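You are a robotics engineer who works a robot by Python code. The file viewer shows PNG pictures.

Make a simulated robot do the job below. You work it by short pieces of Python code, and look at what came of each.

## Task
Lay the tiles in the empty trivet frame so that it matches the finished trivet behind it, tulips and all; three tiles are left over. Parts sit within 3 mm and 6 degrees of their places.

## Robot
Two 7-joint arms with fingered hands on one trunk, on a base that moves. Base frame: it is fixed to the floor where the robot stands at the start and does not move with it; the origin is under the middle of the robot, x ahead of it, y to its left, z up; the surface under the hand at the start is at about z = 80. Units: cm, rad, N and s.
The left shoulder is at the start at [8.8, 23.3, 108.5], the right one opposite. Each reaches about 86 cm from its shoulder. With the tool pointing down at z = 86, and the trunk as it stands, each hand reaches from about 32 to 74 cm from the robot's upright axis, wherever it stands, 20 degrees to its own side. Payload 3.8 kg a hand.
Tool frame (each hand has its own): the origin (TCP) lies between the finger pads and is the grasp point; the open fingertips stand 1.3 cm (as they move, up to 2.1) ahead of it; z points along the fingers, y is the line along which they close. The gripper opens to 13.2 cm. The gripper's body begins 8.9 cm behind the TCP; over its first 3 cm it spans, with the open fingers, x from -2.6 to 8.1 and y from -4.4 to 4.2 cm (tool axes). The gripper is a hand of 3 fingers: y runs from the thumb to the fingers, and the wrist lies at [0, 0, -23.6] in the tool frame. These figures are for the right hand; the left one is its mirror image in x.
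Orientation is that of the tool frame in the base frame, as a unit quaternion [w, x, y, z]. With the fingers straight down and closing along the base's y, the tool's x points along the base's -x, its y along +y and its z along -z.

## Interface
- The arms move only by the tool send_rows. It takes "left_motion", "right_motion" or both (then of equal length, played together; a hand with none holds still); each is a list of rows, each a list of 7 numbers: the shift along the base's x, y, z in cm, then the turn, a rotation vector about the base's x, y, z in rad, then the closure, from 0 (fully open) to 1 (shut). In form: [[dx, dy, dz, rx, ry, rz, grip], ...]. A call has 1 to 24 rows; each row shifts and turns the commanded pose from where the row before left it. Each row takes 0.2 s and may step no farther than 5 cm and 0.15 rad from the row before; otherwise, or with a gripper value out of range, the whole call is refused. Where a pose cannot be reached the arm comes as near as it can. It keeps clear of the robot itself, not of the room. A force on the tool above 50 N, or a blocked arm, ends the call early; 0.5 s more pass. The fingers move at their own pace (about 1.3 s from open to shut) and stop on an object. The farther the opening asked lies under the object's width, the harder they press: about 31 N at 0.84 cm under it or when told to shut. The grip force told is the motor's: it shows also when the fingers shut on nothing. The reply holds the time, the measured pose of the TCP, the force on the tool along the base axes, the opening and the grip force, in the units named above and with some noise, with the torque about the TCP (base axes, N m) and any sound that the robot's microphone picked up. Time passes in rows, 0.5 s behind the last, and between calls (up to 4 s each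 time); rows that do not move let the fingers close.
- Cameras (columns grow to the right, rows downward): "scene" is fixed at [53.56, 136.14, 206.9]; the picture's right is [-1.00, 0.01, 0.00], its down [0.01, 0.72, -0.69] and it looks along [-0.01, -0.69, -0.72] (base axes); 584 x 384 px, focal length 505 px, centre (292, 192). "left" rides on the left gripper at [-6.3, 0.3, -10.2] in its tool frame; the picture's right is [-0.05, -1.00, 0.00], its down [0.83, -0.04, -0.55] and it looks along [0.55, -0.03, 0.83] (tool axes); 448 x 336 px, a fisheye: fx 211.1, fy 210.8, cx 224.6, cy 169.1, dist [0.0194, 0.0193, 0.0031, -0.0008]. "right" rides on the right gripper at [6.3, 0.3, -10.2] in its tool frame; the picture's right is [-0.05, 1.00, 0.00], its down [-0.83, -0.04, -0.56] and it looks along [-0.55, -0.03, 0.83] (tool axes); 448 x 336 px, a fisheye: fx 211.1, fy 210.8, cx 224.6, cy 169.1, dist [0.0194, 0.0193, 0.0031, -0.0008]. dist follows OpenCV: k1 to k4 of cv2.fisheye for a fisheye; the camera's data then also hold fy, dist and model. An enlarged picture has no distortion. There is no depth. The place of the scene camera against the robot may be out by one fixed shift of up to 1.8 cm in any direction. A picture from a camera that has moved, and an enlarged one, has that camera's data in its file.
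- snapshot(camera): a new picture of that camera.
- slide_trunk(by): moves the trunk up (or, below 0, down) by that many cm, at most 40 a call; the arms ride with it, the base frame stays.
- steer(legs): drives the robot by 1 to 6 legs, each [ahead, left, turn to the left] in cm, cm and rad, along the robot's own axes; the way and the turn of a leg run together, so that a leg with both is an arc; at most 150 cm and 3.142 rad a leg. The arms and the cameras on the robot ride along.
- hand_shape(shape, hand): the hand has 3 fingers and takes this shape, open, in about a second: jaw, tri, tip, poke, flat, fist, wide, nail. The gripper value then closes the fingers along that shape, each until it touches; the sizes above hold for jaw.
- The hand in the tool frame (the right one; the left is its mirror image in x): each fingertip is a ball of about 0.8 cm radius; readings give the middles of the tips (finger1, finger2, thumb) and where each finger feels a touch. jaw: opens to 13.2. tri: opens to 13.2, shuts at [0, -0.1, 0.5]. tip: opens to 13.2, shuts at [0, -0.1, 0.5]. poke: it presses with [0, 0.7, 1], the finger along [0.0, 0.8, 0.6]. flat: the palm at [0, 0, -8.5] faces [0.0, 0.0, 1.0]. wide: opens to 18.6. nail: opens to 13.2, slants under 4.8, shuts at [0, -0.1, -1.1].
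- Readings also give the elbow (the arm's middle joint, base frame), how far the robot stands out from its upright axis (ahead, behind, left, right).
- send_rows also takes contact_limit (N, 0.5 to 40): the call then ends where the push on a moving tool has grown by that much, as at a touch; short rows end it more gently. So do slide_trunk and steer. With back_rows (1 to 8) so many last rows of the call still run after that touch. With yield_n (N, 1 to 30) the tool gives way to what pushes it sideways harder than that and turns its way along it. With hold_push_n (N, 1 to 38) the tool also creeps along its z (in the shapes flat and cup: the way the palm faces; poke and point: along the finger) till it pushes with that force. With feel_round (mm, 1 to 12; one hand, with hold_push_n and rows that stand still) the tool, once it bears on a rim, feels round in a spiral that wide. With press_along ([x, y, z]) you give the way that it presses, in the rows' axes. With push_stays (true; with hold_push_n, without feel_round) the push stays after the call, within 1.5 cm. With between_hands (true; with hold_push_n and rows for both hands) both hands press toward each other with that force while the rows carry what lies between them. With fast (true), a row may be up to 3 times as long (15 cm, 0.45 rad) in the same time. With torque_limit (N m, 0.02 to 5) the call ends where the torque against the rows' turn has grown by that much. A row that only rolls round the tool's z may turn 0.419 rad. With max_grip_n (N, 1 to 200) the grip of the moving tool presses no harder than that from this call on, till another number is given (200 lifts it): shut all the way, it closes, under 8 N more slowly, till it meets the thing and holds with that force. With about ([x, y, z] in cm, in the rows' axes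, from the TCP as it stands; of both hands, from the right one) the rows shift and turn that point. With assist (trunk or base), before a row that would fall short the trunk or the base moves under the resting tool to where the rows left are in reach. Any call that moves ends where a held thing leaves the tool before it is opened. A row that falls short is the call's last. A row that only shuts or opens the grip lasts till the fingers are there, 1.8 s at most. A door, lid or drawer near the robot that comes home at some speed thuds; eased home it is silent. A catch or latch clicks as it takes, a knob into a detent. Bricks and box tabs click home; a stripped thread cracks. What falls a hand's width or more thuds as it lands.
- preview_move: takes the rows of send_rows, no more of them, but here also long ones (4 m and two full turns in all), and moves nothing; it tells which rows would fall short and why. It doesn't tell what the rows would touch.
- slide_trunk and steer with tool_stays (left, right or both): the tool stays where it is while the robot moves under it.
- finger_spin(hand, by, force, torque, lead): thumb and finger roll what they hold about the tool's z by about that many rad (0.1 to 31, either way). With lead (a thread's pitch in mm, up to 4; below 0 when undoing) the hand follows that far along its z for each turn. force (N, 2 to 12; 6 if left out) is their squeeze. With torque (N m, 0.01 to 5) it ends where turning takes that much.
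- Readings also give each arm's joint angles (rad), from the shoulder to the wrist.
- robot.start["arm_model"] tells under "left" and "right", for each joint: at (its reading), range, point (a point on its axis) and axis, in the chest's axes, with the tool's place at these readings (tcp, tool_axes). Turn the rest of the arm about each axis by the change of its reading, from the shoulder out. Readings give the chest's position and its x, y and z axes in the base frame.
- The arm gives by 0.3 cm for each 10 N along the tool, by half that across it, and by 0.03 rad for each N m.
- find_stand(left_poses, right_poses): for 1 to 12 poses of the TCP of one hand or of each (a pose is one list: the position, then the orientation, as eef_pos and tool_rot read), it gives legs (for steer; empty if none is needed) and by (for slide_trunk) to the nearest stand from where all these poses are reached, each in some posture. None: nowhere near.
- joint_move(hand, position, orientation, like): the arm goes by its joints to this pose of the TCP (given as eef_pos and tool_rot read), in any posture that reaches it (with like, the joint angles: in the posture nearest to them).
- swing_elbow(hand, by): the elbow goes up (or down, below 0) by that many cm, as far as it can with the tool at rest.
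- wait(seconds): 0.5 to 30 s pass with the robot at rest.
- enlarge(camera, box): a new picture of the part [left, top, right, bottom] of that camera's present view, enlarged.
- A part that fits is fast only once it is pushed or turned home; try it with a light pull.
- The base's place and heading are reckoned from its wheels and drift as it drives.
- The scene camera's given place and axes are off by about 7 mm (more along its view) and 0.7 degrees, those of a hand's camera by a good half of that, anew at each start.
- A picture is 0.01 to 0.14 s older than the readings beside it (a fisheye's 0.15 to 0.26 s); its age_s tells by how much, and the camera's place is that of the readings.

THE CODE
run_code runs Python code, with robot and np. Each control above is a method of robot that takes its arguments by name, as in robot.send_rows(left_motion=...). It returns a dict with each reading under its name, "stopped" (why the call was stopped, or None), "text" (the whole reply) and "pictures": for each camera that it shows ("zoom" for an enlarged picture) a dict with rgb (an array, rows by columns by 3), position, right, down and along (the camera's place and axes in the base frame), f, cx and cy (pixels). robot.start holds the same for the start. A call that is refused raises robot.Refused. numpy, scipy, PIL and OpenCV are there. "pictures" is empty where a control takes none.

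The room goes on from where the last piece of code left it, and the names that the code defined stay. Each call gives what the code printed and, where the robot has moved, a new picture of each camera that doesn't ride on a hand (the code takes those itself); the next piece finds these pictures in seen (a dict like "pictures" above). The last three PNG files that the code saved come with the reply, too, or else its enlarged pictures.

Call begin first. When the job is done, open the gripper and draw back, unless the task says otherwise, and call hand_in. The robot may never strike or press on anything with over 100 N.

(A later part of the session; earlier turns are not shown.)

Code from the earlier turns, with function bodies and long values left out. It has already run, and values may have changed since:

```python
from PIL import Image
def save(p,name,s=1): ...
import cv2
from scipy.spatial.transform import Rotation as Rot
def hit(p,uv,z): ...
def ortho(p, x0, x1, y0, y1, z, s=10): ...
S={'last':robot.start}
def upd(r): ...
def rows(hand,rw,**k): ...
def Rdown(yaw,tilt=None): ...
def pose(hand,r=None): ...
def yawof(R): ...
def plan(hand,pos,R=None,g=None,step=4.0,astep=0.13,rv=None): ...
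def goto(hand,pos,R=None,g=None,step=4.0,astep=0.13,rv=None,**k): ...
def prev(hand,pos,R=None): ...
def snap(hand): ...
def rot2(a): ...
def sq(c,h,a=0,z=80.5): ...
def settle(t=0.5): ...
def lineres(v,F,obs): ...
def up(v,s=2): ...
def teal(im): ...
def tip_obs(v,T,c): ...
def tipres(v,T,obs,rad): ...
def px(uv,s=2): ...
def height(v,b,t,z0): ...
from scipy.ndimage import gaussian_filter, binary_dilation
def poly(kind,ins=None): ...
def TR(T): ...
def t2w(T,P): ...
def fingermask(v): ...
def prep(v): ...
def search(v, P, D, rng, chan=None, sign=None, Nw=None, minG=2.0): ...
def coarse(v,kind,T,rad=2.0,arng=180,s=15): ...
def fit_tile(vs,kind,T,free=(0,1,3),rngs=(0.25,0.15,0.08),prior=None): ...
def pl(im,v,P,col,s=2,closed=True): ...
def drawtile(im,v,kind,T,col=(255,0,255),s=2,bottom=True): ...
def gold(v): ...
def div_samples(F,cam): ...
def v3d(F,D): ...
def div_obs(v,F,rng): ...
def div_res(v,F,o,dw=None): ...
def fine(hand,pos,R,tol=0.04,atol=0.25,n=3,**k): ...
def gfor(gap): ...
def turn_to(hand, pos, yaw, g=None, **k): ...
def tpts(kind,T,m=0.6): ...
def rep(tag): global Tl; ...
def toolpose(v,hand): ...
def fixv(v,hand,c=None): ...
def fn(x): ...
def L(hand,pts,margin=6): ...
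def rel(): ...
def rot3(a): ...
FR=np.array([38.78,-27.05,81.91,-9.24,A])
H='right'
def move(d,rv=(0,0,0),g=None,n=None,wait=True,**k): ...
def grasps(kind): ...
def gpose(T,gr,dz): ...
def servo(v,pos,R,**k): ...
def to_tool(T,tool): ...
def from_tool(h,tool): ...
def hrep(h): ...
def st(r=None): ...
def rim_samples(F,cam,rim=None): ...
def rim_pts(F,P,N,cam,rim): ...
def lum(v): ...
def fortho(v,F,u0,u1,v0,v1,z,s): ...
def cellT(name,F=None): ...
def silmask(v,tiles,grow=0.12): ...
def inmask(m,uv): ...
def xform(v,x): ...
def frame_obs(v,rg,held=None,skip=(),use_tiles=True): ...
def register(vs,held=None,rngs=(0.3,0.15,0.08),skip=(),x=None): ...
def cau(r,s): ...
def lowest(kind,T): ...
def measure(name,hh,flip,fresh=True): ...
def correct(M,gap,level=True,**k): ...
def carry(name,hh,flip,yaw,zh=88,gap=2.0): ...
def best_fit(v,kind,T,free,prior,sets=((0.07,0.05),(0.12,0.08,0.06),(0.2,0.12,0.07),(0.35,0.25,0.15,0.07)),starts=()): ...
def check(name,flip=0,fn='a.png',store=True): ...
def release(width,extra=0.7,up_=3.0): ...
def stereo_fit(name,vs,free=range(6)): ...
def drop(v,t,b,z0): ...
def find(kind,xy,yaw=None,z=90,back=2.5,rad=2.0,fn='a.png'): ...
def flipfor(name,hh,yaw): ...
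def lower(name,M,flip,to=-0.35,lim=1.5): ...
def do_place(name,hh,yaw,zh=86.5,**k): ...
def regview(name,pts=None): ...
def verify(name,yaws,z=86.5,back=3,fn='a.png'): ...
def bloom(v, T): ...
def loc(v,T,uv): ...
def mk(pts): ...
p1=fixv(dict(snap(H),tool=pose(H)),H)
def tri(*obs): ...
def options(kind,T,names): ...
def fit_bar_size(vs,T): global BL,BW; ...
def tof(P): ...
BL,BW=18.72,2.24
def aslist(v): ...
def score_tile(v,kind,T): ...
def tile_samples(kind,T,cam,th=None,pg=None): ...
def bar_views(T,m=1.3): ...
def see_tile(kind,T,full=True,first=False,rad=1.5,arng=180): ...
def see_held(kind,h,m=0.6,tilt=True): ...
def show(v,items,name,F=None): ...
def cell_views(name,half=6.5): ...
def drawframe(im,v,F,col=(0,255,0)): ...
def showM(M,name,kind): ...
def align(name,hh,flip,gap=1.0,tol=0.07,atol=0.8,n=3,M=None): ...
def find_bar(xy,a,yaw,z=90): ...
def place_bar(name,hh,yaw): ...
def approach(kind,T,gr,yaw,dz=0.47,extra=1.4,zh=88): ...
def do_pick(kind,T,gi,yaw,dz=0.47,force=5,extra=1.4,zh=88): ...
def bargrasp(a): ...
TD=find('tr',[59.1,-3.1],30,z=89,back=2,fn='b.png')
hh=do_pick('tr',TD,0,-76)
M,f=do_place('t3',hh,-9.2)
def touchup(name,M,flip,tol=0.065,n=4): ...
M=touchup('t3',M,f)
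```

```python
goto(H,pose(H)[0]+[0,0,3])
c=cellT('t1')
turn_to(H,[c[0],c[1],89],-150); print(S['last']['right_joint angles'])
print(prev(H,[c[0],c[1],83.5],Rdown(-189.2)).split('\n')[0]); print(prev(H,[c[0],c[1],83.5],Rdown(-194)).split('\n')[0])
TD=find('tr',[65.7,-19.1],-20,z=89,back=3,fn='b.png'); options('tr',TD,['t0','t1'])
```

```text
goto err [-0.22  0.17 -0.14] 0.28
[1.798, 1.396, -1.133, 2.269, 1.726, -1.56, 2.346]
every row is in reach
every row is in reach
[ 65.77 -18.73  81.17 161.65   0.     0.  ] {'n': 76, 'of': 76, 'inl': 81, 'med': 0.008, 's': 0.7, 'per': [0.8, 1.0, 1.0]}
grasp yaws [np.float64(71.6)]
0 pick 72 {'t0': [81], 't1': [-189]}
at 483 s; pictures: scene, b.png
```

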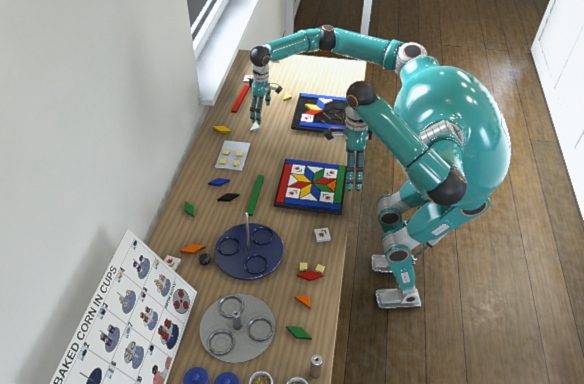

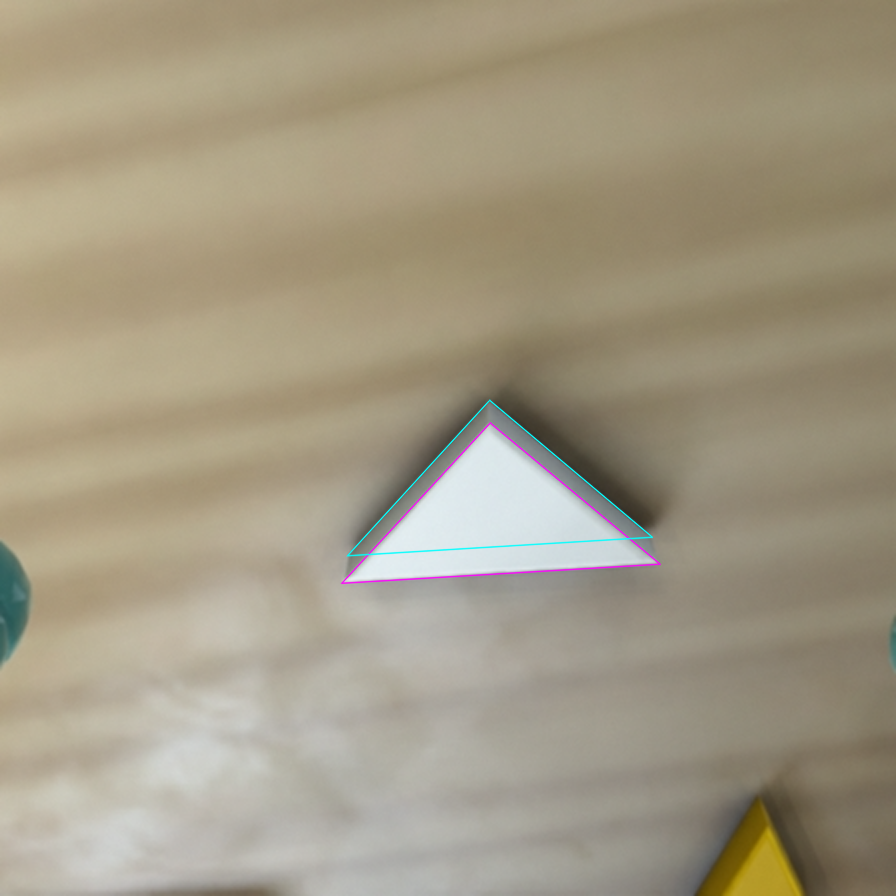

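```python
def frame_view(yaw=None,z=97):
    yaw=FR[3] if yaw is None else yaw
    p0,_=pose(H)
    if p0[2]<89: goto(H,[p0[0],p0[1],89],step=2)
    R=Rdown(yaw); turn_to(H,np.r_[FR[:2],z]+R[:,0]*1.0,yaw); settle(.6)
    return L(H,sq(FR,13.5,FR[3],82))
def fo(v,F,hw,s=8,z=82.2):
    q=dict(v); M=rot3(F[3]); q['position']=(v['position']-np.r_[F[:2],0])@M
    for k in('right','down','along'): q[k]=v[k]@M
    return ortho(q,-hw,hw,-hw,hw,z,s)
def feat(im):
    g=np.log(gaussian_filter(im.astype(np.float32),(.8,.8,0))+12); return (g-gaussian_filter(g,(8,8,0))).astype(np.float32)
def relocate(v=None,held=None,z=97,yaw=None):
    global FR
    v=v or frame_view(yaw,z); old=FR.copy(); best=(-9,); ref=feat(S['ref'])
    for da in np.arange(-4,4.1,0.5):
        F=FR.copy(); F[3]+=da; r=cv2.matchTemplate(feat(fo(v,F,17)),ref,cv2.TM_CCOEFF_NORMED); j=np.unravel_index(r.argmax(),r.shape)
        if r[j]>best[0]: best=(r[j],da,-(np.array(j)-(r.shape[0]-1)/2)/8)
    FR[3]+=best[1]; FR[:2]+=rot2(FR[3])@best[2]
    for it in range(2):
        x,fi=register([v],held,rngs=(0.3,0.15,0.08)); p=v['tool'][0]
        Mx=Rot.from_rotvec(np.radians(x[3:])).as_matrix(); c=p+Mx.T@(FR[:3]-p-x[:3]); FR[:2]=c[:2]; FR[3]-=x[5]
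    print('relocated: match %.2f'%best[0],'shift',(FR-old)[[0,1,3]].round(2),'dz',round(c[2]-FR[2],2),fi)
    im=up(v); drawframe(im,v,FR); Image.fromarray(im).save('c.png'); return v
def setref():
    v=frame_view(); x,fi=register([v]); S['ref']=fo(xform(v,x),FR,12); print('ref',x.round(2),fi)
setref()
def base(): return np.array(S['last']['robot x, y, heading'])
UD=np.array([np.cos(np.radians(-9.24)),np.sin(np.radians(-9.24))]); VD=np.array([-UD[1],UD[0]])
def UV(p): return np.array([np.asarray(p[:2])@UD,np.asarray(p[:2])@VD])
def drive(u,v,hd=-9.24):
    b=base(); legs=[]; dh=np.radians(hd)-b[2]
    if abs(dh)>0.02: legs.append([0,0,float(dh)]); h=np.radians(hd)
    else: h=b[2]
    d=(u*UD+v*VD-b[:2])@rot2(np.degrees(h))
    if d[0]<0: legs+=[[float(d[0]),0,0],[0,float(d[1]),0]] if abs(d[1])>5 and d[0]<-1 else [[float(d[0]),float(d[1]),0]]
    else: legs+=[[0,float(d[1]),0],[float(d[0]),0,0]] if abs(d[1])>5 and d[0]>1 else [[float(d[0]),float(d[1]),0]]
    r=upd(robot.steer(legs=legs)); S['yaw']+=np.degrees(base()[2]-b[2]); print('base',base(),'UV',UV(base()).round(1),st()); return r
goto(H,[42,-30,100],Rdown(0)); S['yaw']=0
r=drive(11,-2); print(r['text'])
v=relocate()
```

```text
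ref [-0.01  0.01 -0.03  0.08 -0.21  0.19] {'div': 102, 'rim': 105, 'til': 396, 'med': 0.008, 'inl': 0.9}
goto err [ 0.08 -0.05  0.38] 0.54
base [10.34  -3.8   -0.165] UV [10.8 -2.1] {'finger_gap': 9.77, 'grasp_force': 0.0, 'fingertips': [[1.17, 5.69, 0.65], [-1.19, 5.73, 0.5], [-0.05, -5.87, 0.36]]}
clock: 488.4
left_eef_pos: [52.15, 25.69, 111.52]
left_tool_rot: [0.001, 0.083, 0.997, 0.0]
left_ft_force: [-0.3, -0.5, -0.2]
left_ft_torque: [-0.04, 0.01, -0.02]
left_finger_gap: 13.19
left_grasp_force: 0.1
left_shape: jaw
left_fingertips: [[-1.16, 7.37, 0.47], [1.2, 7.39, 0.44], [0.05, -7.47, 0.41]]
left_joint angles: [2.969, 1.827, -1.826, 1.939, -1.004, 2.016, -0.801]
left_elbow: [34.3, 45.64, 121.17]
right_eef_pos: [47.0, -40.4, 99.57]
right_tool_rot: [0.003, 0.082, 0.997, 0.001]
right_ft_force: [-0.7, 0.4, -0.7]
right_ft_torque: [-0.02, 0.01, -0.02]
right_finger_gap: 9.77
right_grasp_force: 0.0
right_shape: jaw
right_fingertips: [[1.17, 5.69, 0.65], [-1.19, 5.73, 0.5], [-0.05, -5.87, 0.36]]
right_joint angles: [1.861, 1.639, -0.939, 2.059, 1.941, -1.785, -0.634]
right_elbow: [24.26, -58.62, 115.69]
trunk travel left (down, up): [-37.4, 10.8]
robot x, y, heading: [10.34, -3.8, -0.165]
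stands out: [47.1, 28.0, 59.7, 58.5]
chest position: [14.68, -4.67, 107.28]
chest axes: [[0.8789, -0.1506, -0.4526], [0.1689, 0.9856, 0.0001], [0.4461, -0.0766, 0.8917]]
relocated: match 0.97 shift [-0.05 -0.21 -0.48] dz -0.01 {'div': 102, 'rim': 97, 'til': 393, 'med': 0.007, 'inl': 0.89}
at 490 s; pictures: scene, c.png
```

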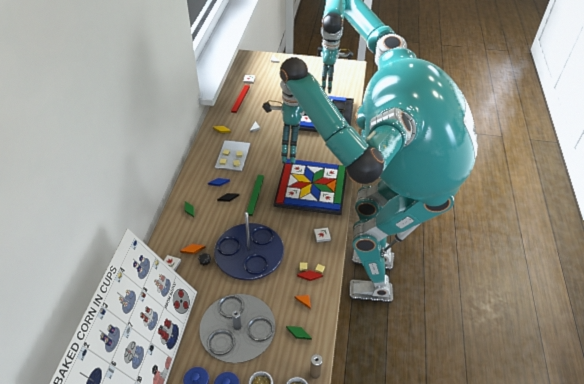

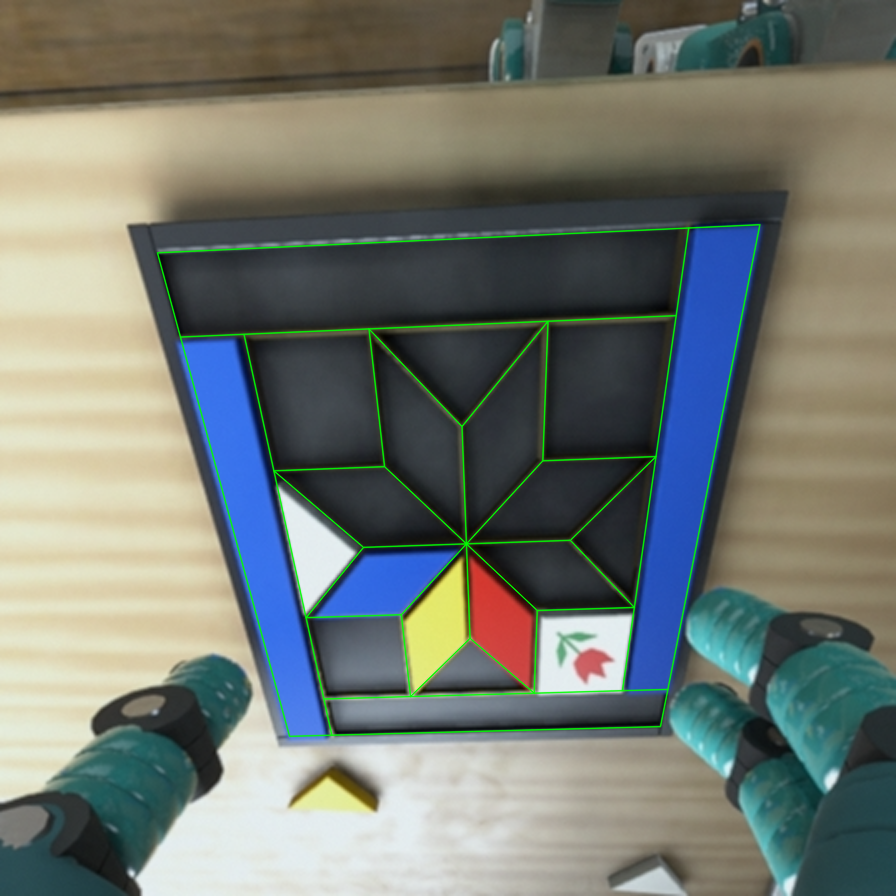

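```python
r=rows('left',plan('left',[57,19,109.5],step=3)); print(r['left_eef_pos'],r['left_joint angles'])
turn_to(H,[64,-38,95],77); 
TB=find_bar([72.7,-37.8],77,77,z=95)
p=fixv(dict(snap(H),tool=pose(H)),H); save(p,'a.png',2)
print(prev(H,np.r_[TB[:2],81.6],Rdown(77)).split('\n')[0], S['last']['right_joint angles'])
```

```text
[57.12, 18.91, 109.65] [2.665, 1.614, -1.634, 1.857, -1.026, 1.864, -0.735]
[ 72.63 -37.99  81.17  75.83   0.     0.  ] {'n': 74, 'of': 74, 'inl': 64, 'med': 0.014, 's': 0.57, 'per': [0.8, 1.0, 0.9, 0.0]}
every row is in reach [2.0, 0.869, -1.063, 0.841, 1.47, -1.819, -2.674]
at 496 s; pictures: scene, c.png, a.png
```

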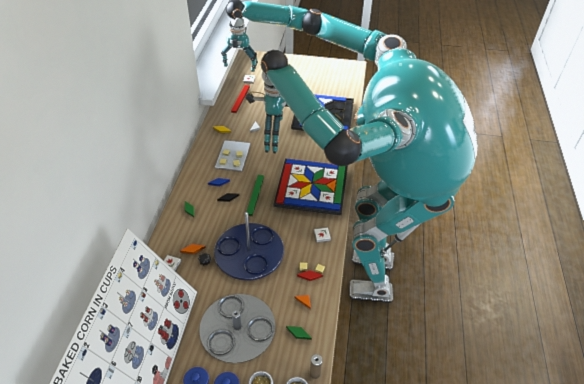

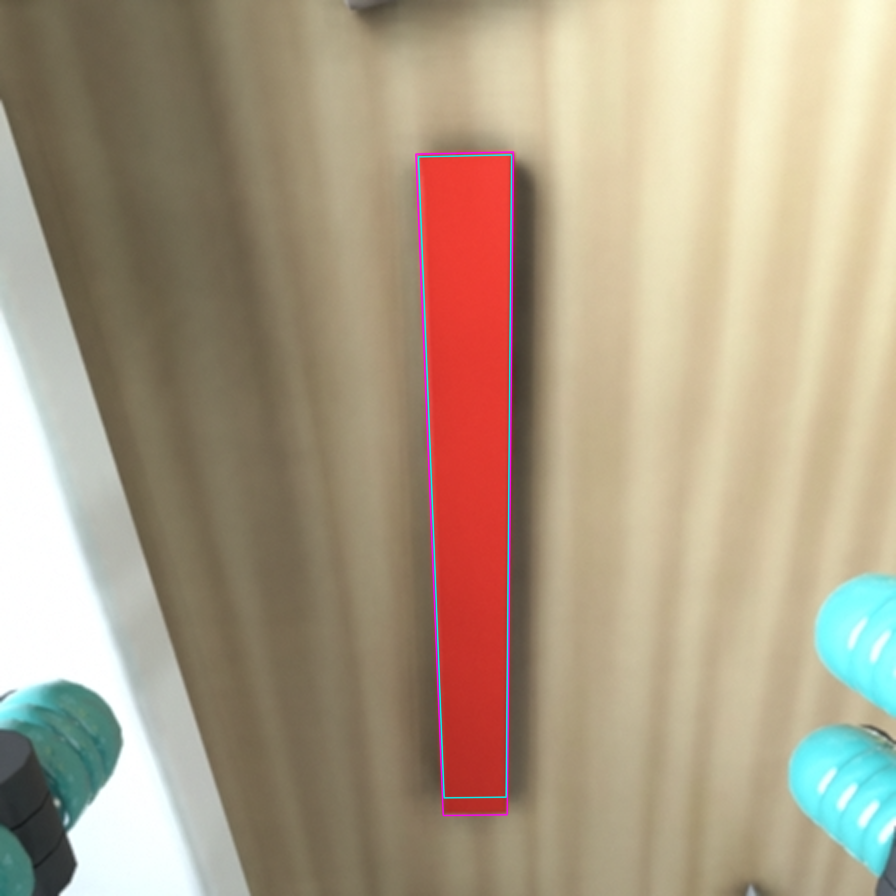

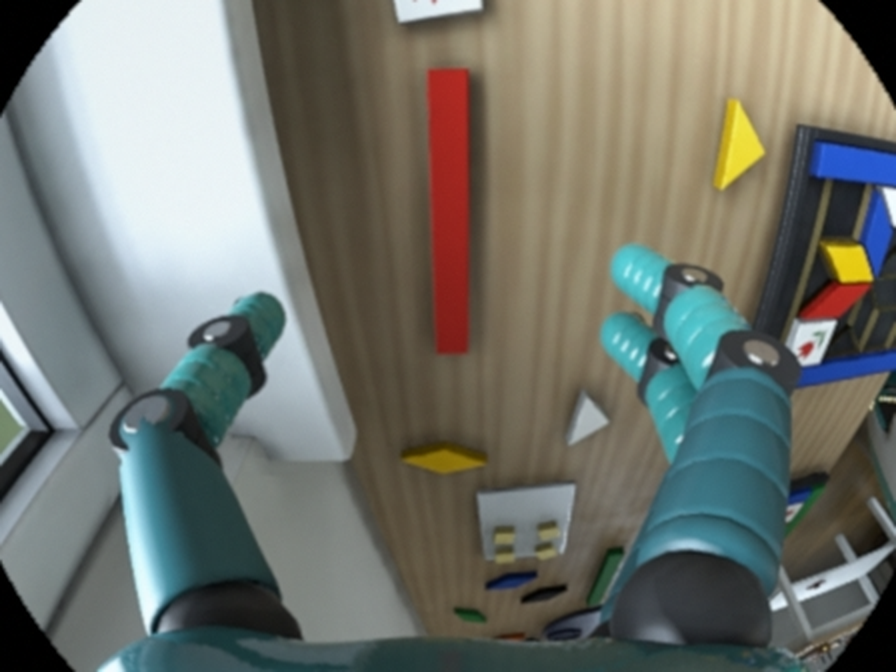

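```python
for z in (87,88,89): print(z,UV(hit(p,px((262,230)),z)).round(1),UV(hit(p1,px((450,508)),z)).round(1))
print('bar',UV(TB).round(1))
gr=bargrasp(0); pos,R=gpose(TB,gr,0); pos[2]=93
turn_to(H,pos,TB[3],g=gfor(BW+1.4)); pos[2]=84
r=goto(H,pos,R,step=1,contact_limit=3)
if not r.get('stopped'): hh=do_pick('bar',TB,gr,76,dz=0.45,force=9,zh=84)
```

```text
87 [ 86.6 -29. ] [ 86.9 -41.1]
88 [ 86.1 -29.2] [ 85.4 -41. ]
89 [ 85.6 -29.5] [ 83.9 -40.9]
bar [ 77.8 -25.8]
goto err [ 0.07  0.25 -0.15] 0.44
hover [ 72.74 -37.94  81.24  75.94   0.     0.  ] {'n': 82, 'of': 222, 'inl': 86, 'med': 0.005, 's': 0.88, 'per': [0.9, 1.0, 1.0, 1.0]}
down [ 72.8  -37.93  81.28  76.07   0.     0.  ] 0.77 err [-0.03  0.07 -0.07] -0.15 tcp z 81.72
in hand [-1.42 -0.    0.43] tilt [ 0.3 -0. ] tcp z 81.72
{'mean force': [-0.23, -0.29, 0.2], 'finger_gap': 2.03, 'grasp_force': 9.0, 'fingertips': [[1.2, 1.68, 0.48], [-1.15, 1.74, 0.5], [-0.02, -1.8, 0.43]], 'touch': [[1.1, 0.99, 0.5], [-1.06, 1.06, 0.49], [-0.01, -1.16, 0.55]]}
lifted in hand [-1.43 -0.11  0.45] tilt [-1.7 -0.7] {'n': 77, 'of': 222, 'inl': 74, 'med': 0.003, 's': 0.79, 'per': [0.7, 1.0, 0.9, 1.0]}
at 508 s; pictures: scene, a.png
```

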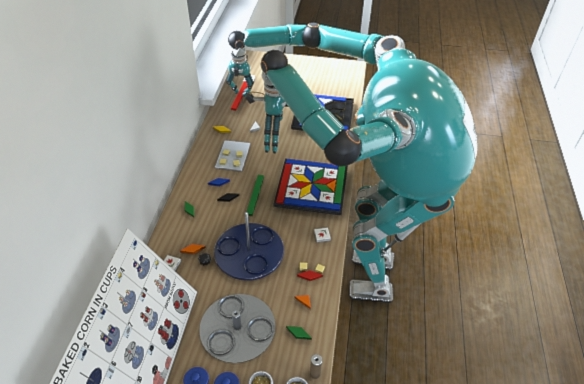

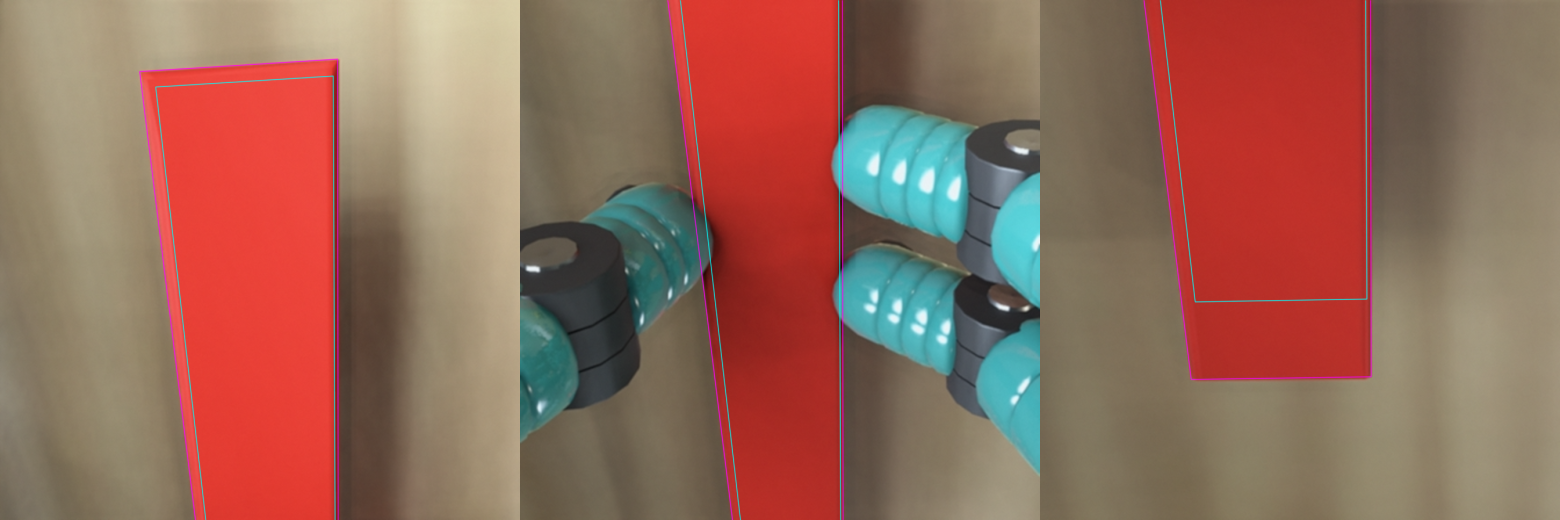

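```python
M,f=place_bar('b0',hh,80.3)
```

```text
goto err [-0.03  0.26  0.15] 0.4
 err [-0.01  0.1 ] yaw 0.22 tilt [-1.9  2. ] bottom over dividers 1.44..2.22 | tile 73 / 222 0.006 | frame {'div': 79, 'rim': 125, 'til': 515, 'med': 0.008, 'inl': 0.94} [ 0.1  -0.03 -0.12  0.08 -0.12 -0.16]
 err [ 0.02 -0.06] yaw -0.31 tilt [-0.3 -0.4] bottom over dividers 1.09..1.18 | tile 81 / 222 0.006 | frame {'div': 83, 'rim': 113, 'til': 454, 'med': 0.01, 'inl': 0.97} [ 0.05 -0.08  0.03  0.11 -0.04 -0.06]
 err [-0.05 -0.04] yaw 0.18 tilt [-0.3 -0.2] bottom over dividers 1.34..1.42 | tile 77 / 222 0.006 | frame {'div': 82, 'rim': 115, 'til': 453, 'med': 0.01, 'inl': 0.97} [ 0.1  -0.07  0.01  0.12 -0.04 -0.22]
{'mean force': [0.2, -0.2, -1.5], 'finger_gap': 1.99, 'grasp_force': 8.9, 'fingertips': [[1.2, 1.68, 0.48], [-1.15, 1.74, 0.5], [-0.02, -1.8, 0.43]], 'touch': [[1.2, 1.11, 0.53], [-1.19, 1.07, 0.53], [-0.02, -1.22, 0.6]]}
 err [ 0.   -0.04] yaw -0.07 tilt [-0.2  0. ] bottom over dividers -0.38..-0.30 | tile 77 / 222 0.007 | frame {'div': 82, 'rim': 101, 'til': 517, 'med': 0.008, 'inl': 0.97} [ 0.07  0.02 -0.05  0.11 -0.02 -0.19]
in hand [-1.39 -0.13  0.66] tilt [-2.3 -1.7] {'n': 80, 'of': 222, 'inl': 77, 'med': 0.007, 's': 0.71, 'per': [0.5, 1.0, 0.9, 1.0]}
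at 519 s; pictures: scene, b.png
```

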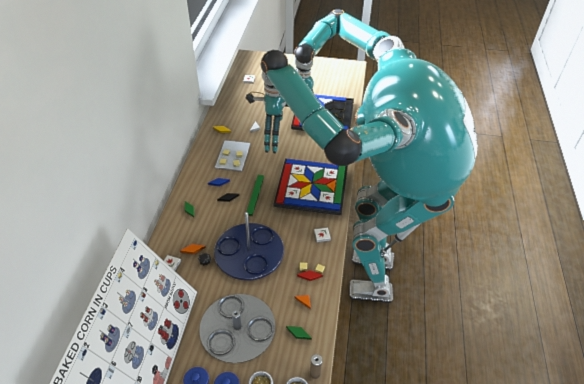

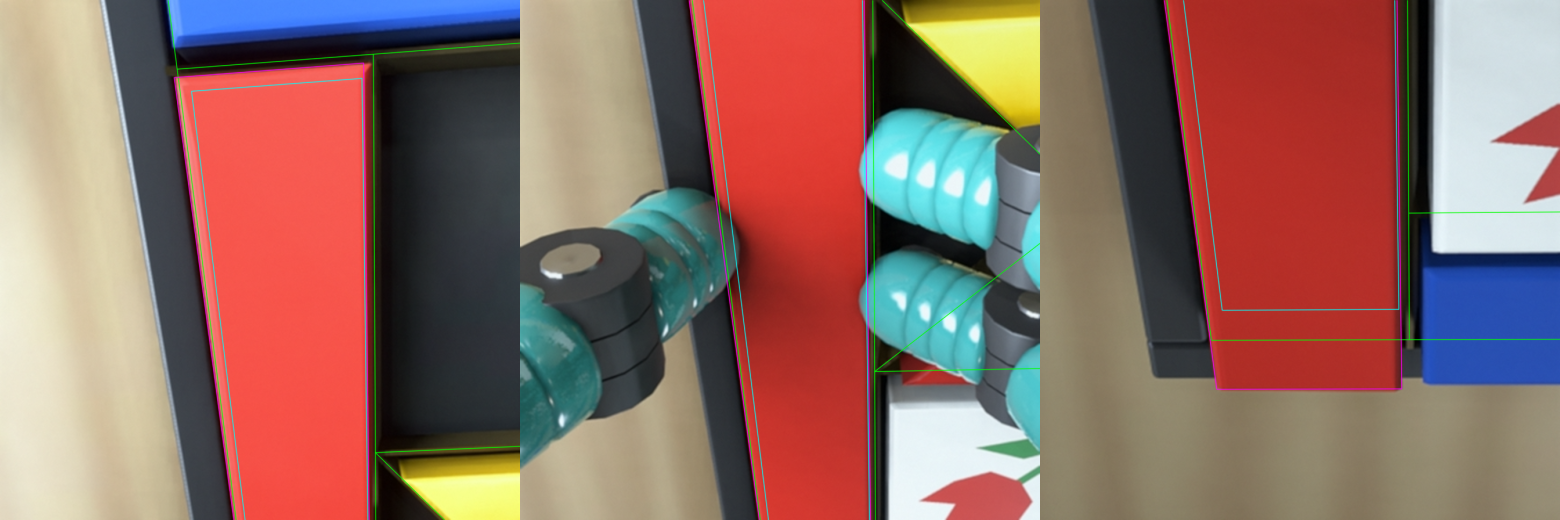

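```python
release(BW,0.6); vs=verify('b0',[80,-9],z=89,back=2.5,fn='a.png')
TD=find('sq',[69.9,-51.9],-5,z=91,back=4,fn='b.png')
v=L(H,tpts('sq',TD)); TD=bloom(v,TD); TD,inf=best_fit(v,'sq',TD,(0,1,3),None); print(TD.round(2),inf); options('sq',TD,['s1','s2','s3'])
```

```text
{'mean force': [-0.26, -0.14, -0.09], 'finger_gap': 2.89, 'grasp_force': 0.1, 'fingertips': [[1.21, 2.24, 0.5], [-1.16, 2.21, 0.55], [-0.02, -2.24, 0.46]]}
goto err [ 0.28 -0.03  0.16] 0.32
goto err [-0.12 -0.2  -0.24] 0.42
b0 off [0.02 0.07 0.05] dz -0.06 med 0.011 n 136 | free: dz 0.02 tilt [0.9 3.2] med 0.005
[ 69.73 -52.15  81.17  84.12   0.     0.  ] {'n': 79, 'of': 111, 'inl': 80, 'med': 0.01, 's': 0.43, 'per': [0.5, 1.0, 1.0, 0.6, 0.2]}
grasp yaws [np.float64(84.1), np.float64(174.1), np.float64(-95.9), np.float64(-5.9)]
bloom scores [ 22. -32.  20.  91.] tile yaw -5.9
[ 69.74 -52.14  81.17  -5.91   0.     0.  ] {'n': 106, 'of': 111, 'inl': 106, 'med': 0.006, 's': 0.78, 'per': [0.7, 0.5, 1.0, 1.0, 1.0]}
0 pick -6 {'s1': [80], 's2': [-190], 's3': [-100]}
1 pick 84 {'s1': [-190], 's2': [-100], 's3': [-10]}
2 pick -186 {'s1': [-100], 's2': [-10], 's3': [80]}
3 pick -96 {'s1': [-10], 's2': [80], 's3': [-190]}
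at 531 s; pictures: scene, a.png, b.png
```

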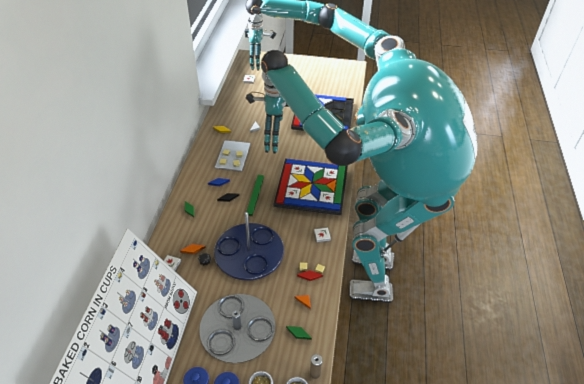

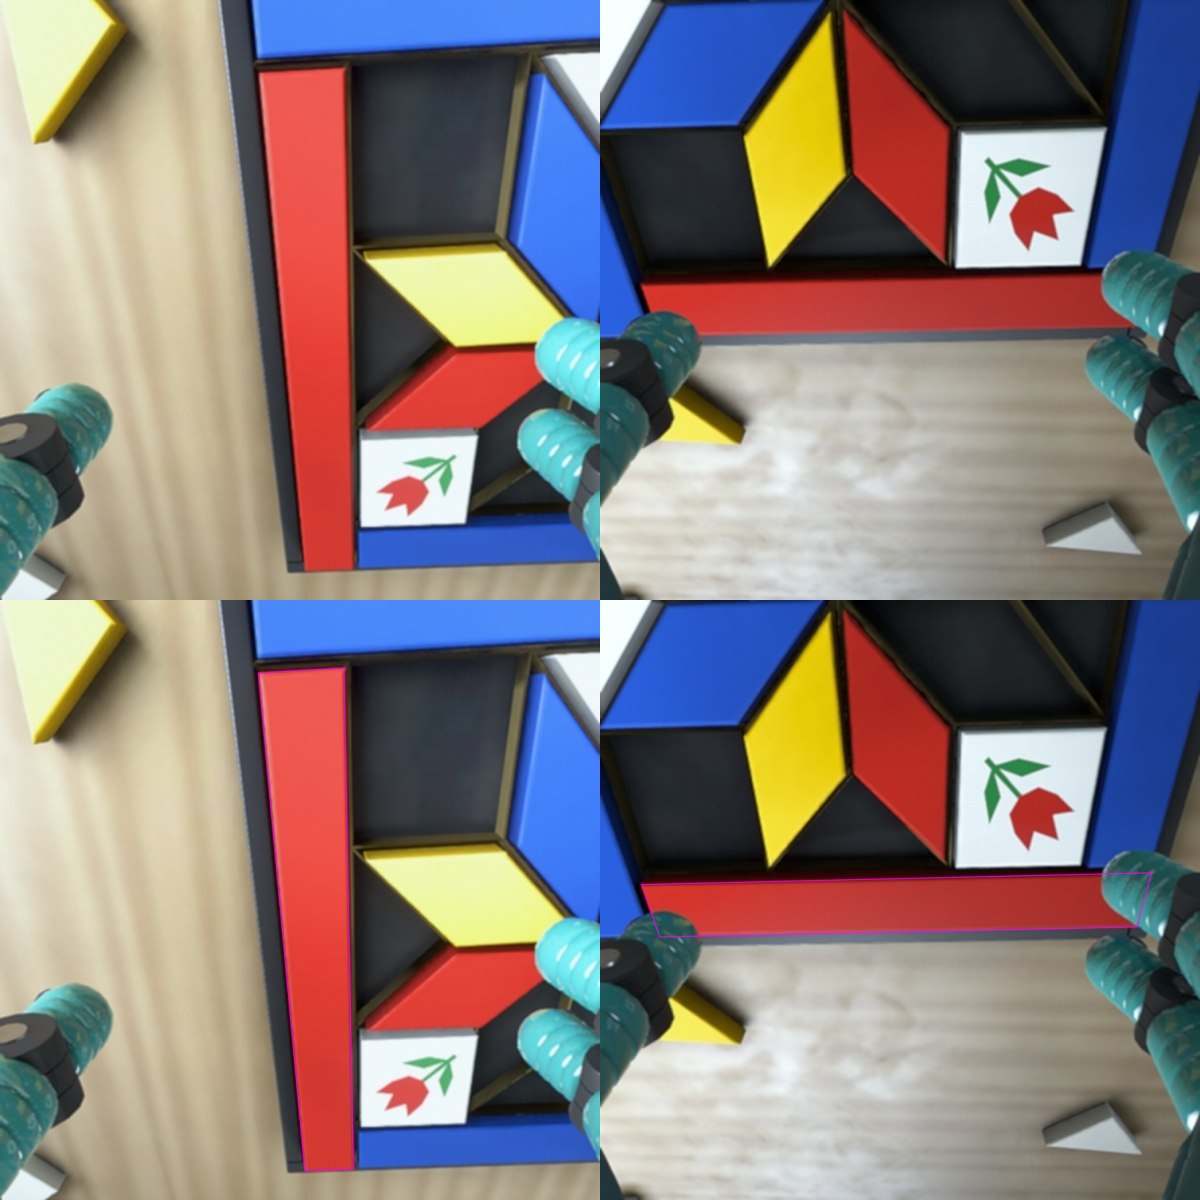

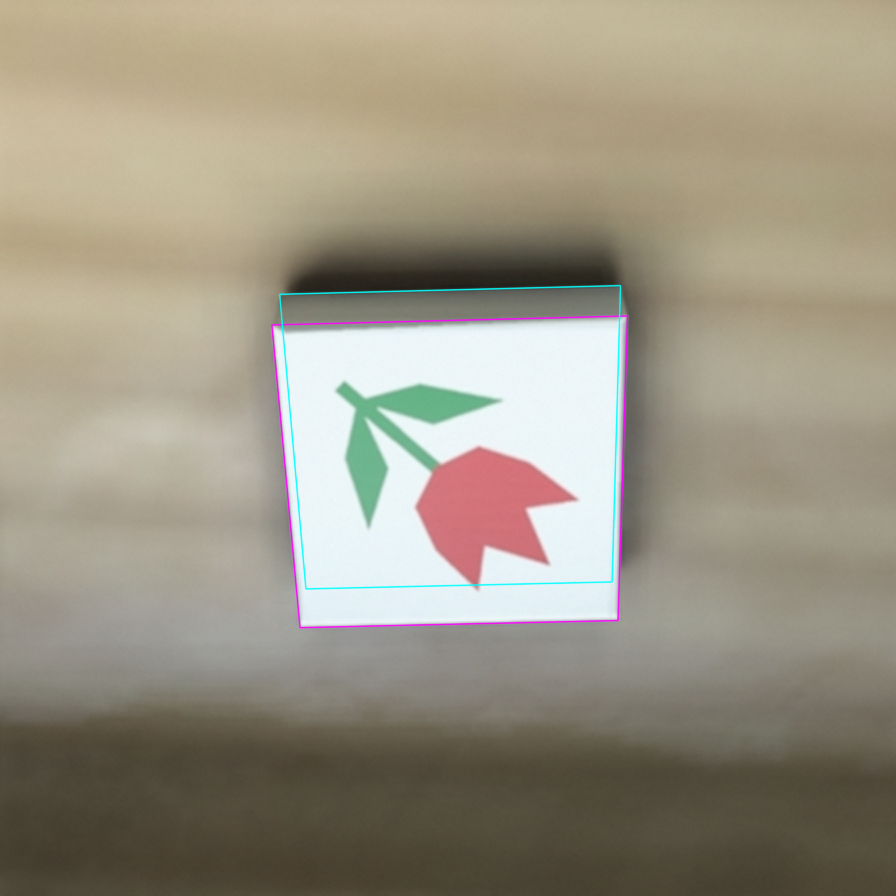

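```python
hh=do_pick('sq',TD,0,-6,zh=91)
goto(H,[62,-48,86.5],step=2)
M,f=do_place('s3',hh,-99.7); M=touchup('s3',M,f)
```

```text
hover [ 69.81 -52.1   81.12  -5.91   0.     0.  ] {'n': 103, 'of': 111, 'inl': 109, 'med': 0.005, 's': 0.83, 'per': [1.0, 0.6, 1.0, 1.0, 1.0]}
down [ 69.82 -52.12  81.2   -5.84   0.     0.  ] 0.72 err [-0.07 -0.03 -0.14] 0.47 tcp z 81.79
down [ 69.75 -52.19  81.08  -5.77   0.     0.  ] 0.69 err [ 0.11 -0.02  0.08] 0.04 tcp z 81.54
in hand [-0.11 -0.06  0.46] tilt [-0.2  0. ] tcp z 81.54
{'mean force': [0.02, -0.03, -0.09], 'finger_gap': 4.16, 'grasp_force': 5.1, 'fingertips': [[1.15, 2.94, 0.45], [-1.23, 2.78, 0.5], [0.04, -2.95, 0.4]], 'touch': [[1.21, 2.13, 0.58], [-1.14, 2.21, 0.49], [0.02, -2.16, 0.39]]}
lifted in hand [-0.08 -0.06  0.41] tilt [0.  0.4] {'n': 93, 'of': 111, 'inl': 92, 'med': 0.006, 's': 0.66, 'per': [0.1, 0.5, 0.5, 1.0, 1.0]}
goto err [-0.04  0.11  0.28] 0
goto err [-0.02  0.19 -0.28] 0.51
 err [-0.1  0.1] yaw 0.21 tilt [0.3 0.2] bottom over dividers 1.82..1.86 | tile 94 / 111 0.003 | frame {'div': 112, 'rim': 78, 'til': 459, 'med': 0.007, 'inl': 0.94} [ 0.19 -0.1  -0.    0.14 -0.11 -0.25]
 err [-0.   -0.13] yaw 0.25 tilt [0.4 0.2] bottom over dividers 1.00..1.04 | tile 95 / 111 0.003 | frame {'div': 120, 'rim': 60, 'til': 416, 'med': 0.007, 'inl': 0.92} [ 0.12 -0.12 -0.09  0.11 -0.08 -0.21]
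 err [-0.    0.06] yaw -0.30 tilt [0.3 0.2] bottom over dividers 1.34..1.38 | tile 95 / 111 0.003 | frame {'div': 116, 'rim': 74, 'til': 424, 'med': 0.007, 'inl': 0.92} [ 0.19 -0.07 -0.08  0.12 -0.17 -0.26]
STOPPED: stopped in row 9 (right hand): the force on the tool changed by as much as was asked; the commanded pose now lies on the row's line, as far along as the tool got
{'mean force': [0.28, -0.16, 0.29], 'finger_gap': 4.18, 'grasp_force': 5.3, 'fingertips': [[1.2, 2.73, 0.54], [-1.23, 2.78, 0.5], [0.04, -2.95, 0.4]], 'touch': [[1.21, 2.26, 0.67], [-1.12, 2.14, 0.44], [-0.03, -2.23, 0.36]]}
 err [0.12 0.04] yaw 0.21 tilt [ 0.5 -0. ] bottom over dividers 0.65..0.69 | tile 93 / 111 0.002 | frame {'div': 116, 'rim': 56, 'til': 417, 'med': 0.007, 'inl': 0.93} [ 0.17 -0.05 -0.14  0.13 -0.17 -0.27]
in hand [-0.07 -0.07  0.36] tilt [-0.4  0.3] {'n': 87, 'of': 111, 'inl': 93, 'med': 0.002, 's': 0.72, 'per': [0.4, 0.6, 0.5, 1.0, 1.0]}
 err [-0.03 -0.05] yaw -0.31 tilt [0.4 0. ] bottom over dividers 0.79..0.83 | tile 93 / 111 0.003 | frame {'div': 116, 'rim': 62, 'til': 419, 'med': 0.007, 'inl': 0.92} [ 0.2  -0.07 -0.02  0.13 -0.09 -0.29]
at 553 s; pictures: scene, a.png, b.png
```

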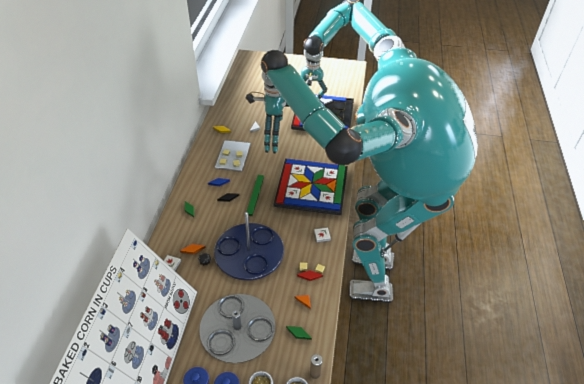

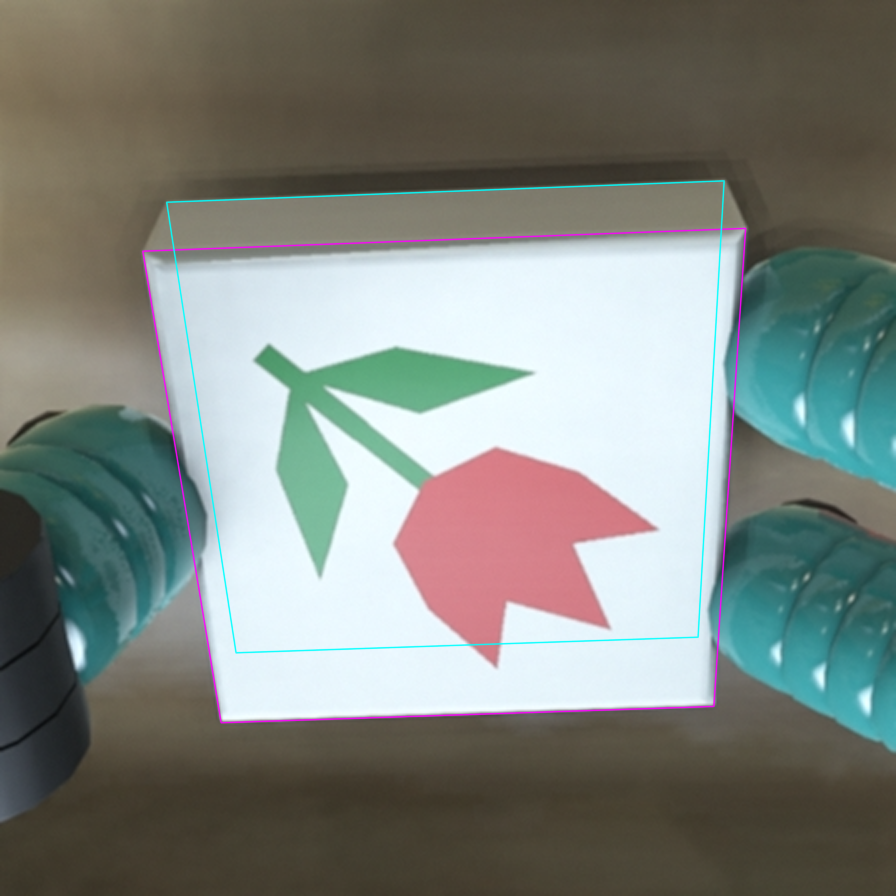

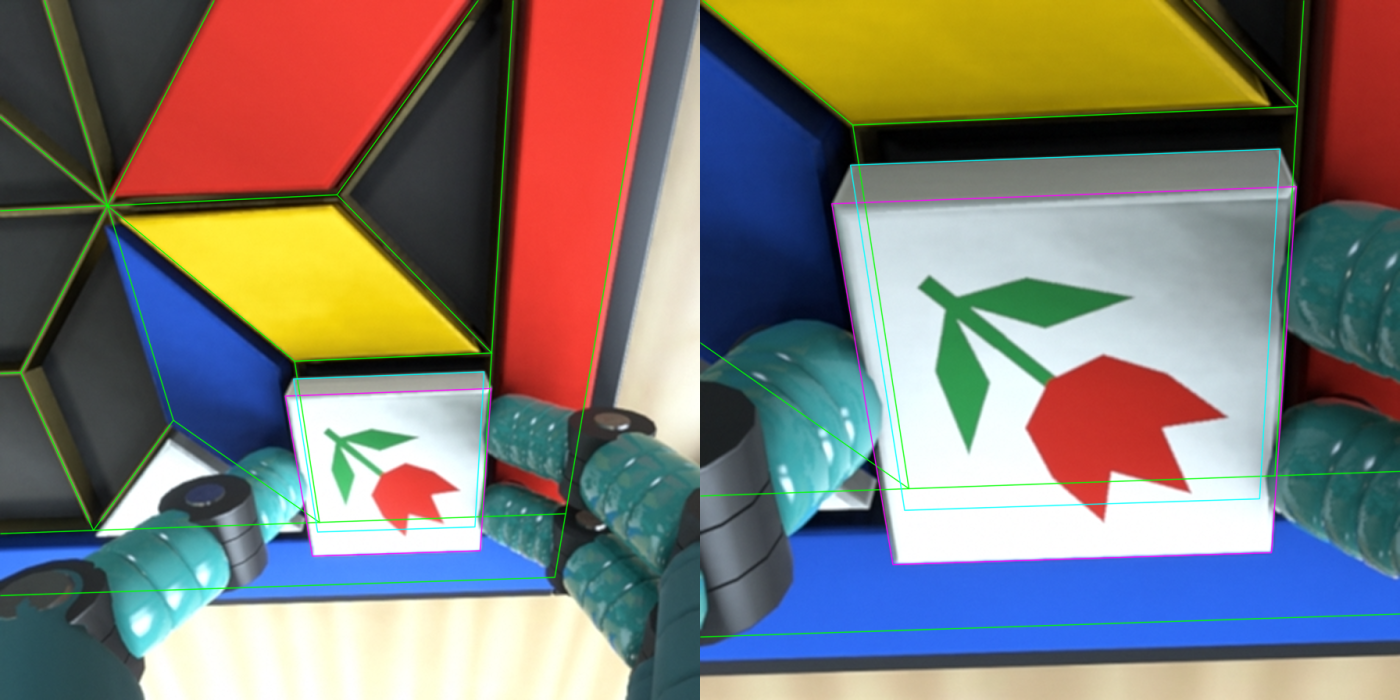

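```python
release(4.5,0.6); vs=verify('s3',[-100,-9],fn='a.png')
TD=find('tr',[59.3,-67.8],-30,z=90,back=4,fn='b.png'); options('tr',TD,['t0','t1'])
```

```text
{'mean force': [0.02, -0.09, 0.24], 'finger_gap': 5.05, 'grasp_force': 0.0, 'fingertips': [[1.24, 3.27, 0.55], [-1.13, 3.28, 0.53], [-0.01, -3.42, 0.42]]}
s3 off [ 0.02  0.02 -0.39] dz -0.00 med 0.008 n 191 | free: dz -0.00 tilt [ 0.1 -0.1] med 0.009
goto err [ 0.03 -0.39  0.1 ] 0.25
[ 59.33 -67.87  81.17  33.8    0.     0.  ] {'n': 37, 'of': 48, 'inl': 42, 'med': 0.0, 's': 0.74, 'per': [0.2, 0.9, 1.0]}
grasp yaws [np.float64(-56.2)]
0 pick -56 {'t0': [80], 't1': [-190]}
at 567 s; pictures: scene, a.png, b.png
```

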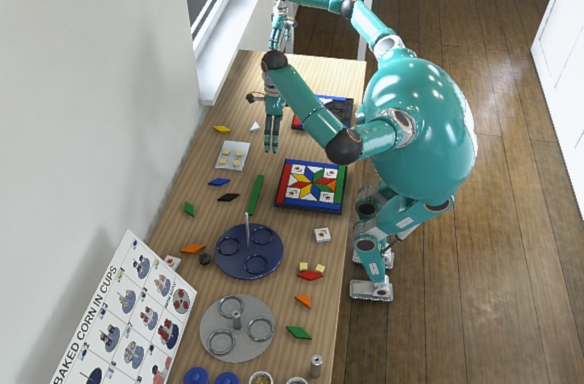

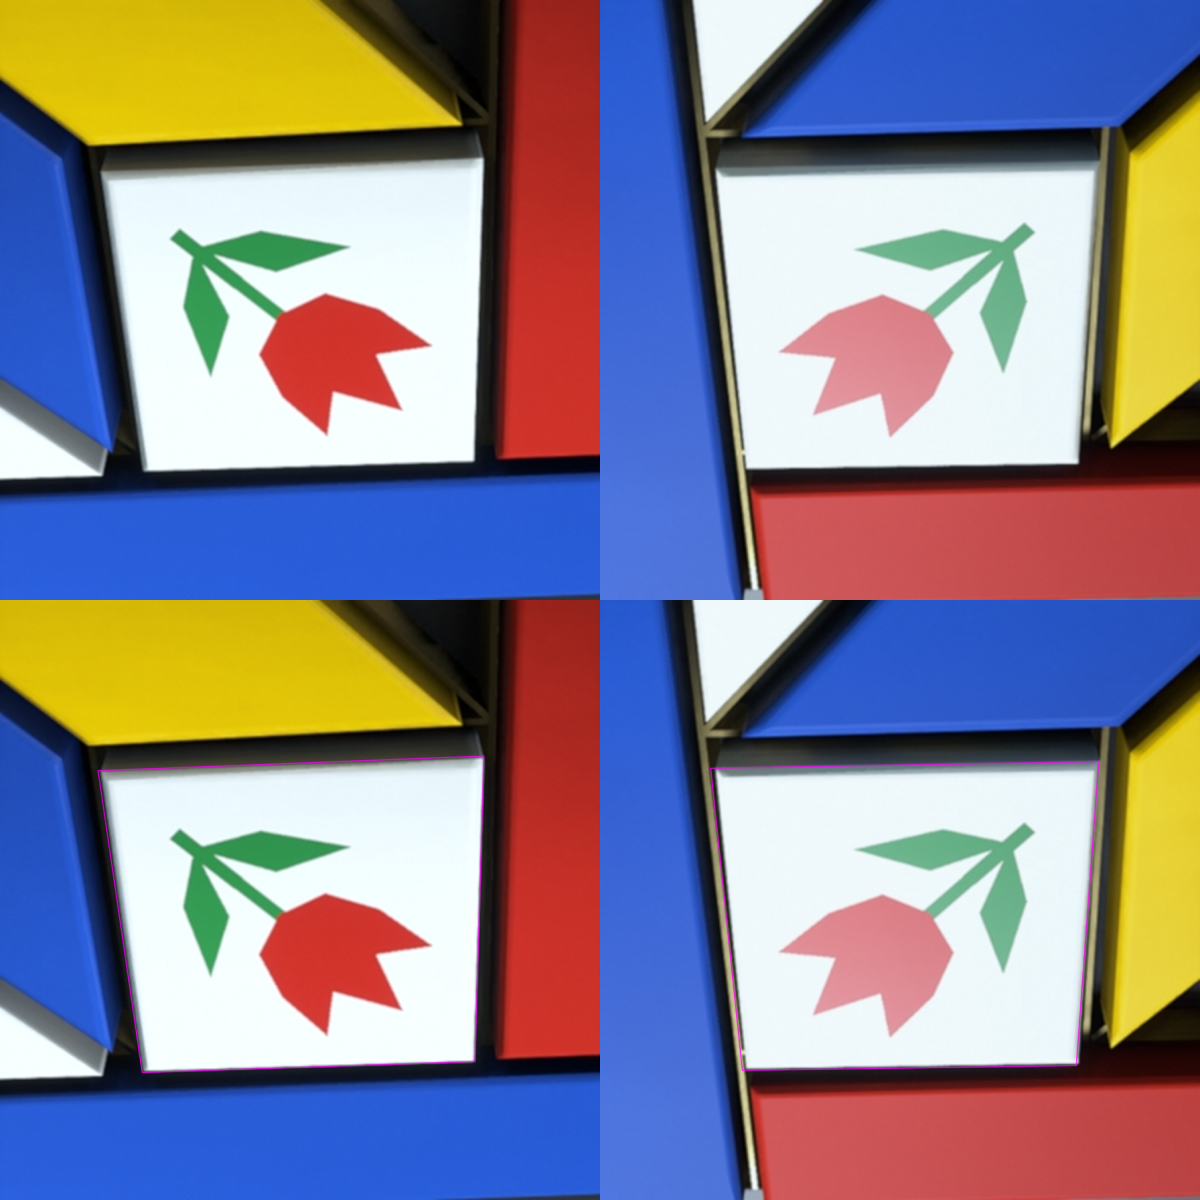

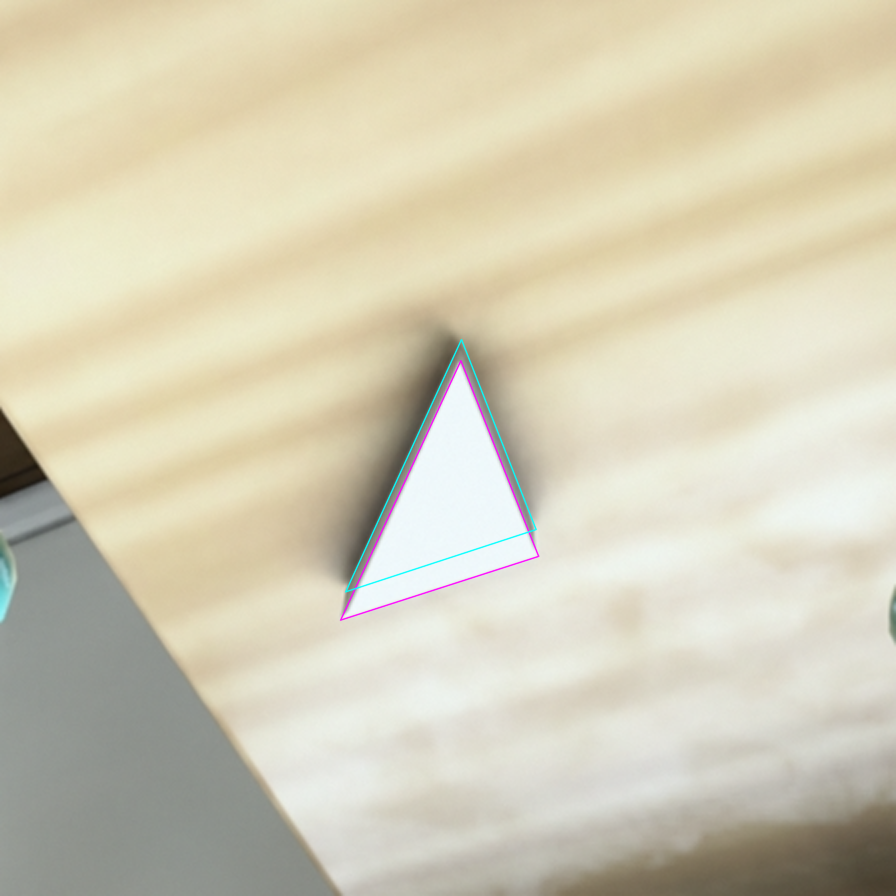

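```python
c=cellT('t1')
turn_to(H,[c[0],c[1],87],-189.7); print(S['last']['right_joint angles'],pose(H)[0],yawof(pose(H)[1]))
print(prev(H,[c[0],c[1],83.5],Rdown(-189.7)).split('\n')[0]); print(prev(H,[c[0],c[1],83.5],Rdown(-194)).split('\n')[0])
```

```text
goto err [-0.35  0.92  0.08] 2.17
[2.953, 0.874, -2.452, 2.452, 1.997, -0.609, 3.021] [ 40.23 -21.45  86.92] 172.43210046664154
right hand would fall short: row 1 (row 1: joint 1, 7 at its end (1 is at the shoulder); short by 2.4 cm and 0.035 rad; another posture of the arm reaches the last pose; with assist the robot looks for a place from which the rows are in reach)
right hand would fall short: row 1 (row 1: joint 1, 7 at its end (1 is at the shoulder); short by 2.4 cm and 0.087 rad; another posture of the arm reaches the last pose; with assist the robot looks for a place from which the rows are in reach)
at 574 s; pictures: scene
```

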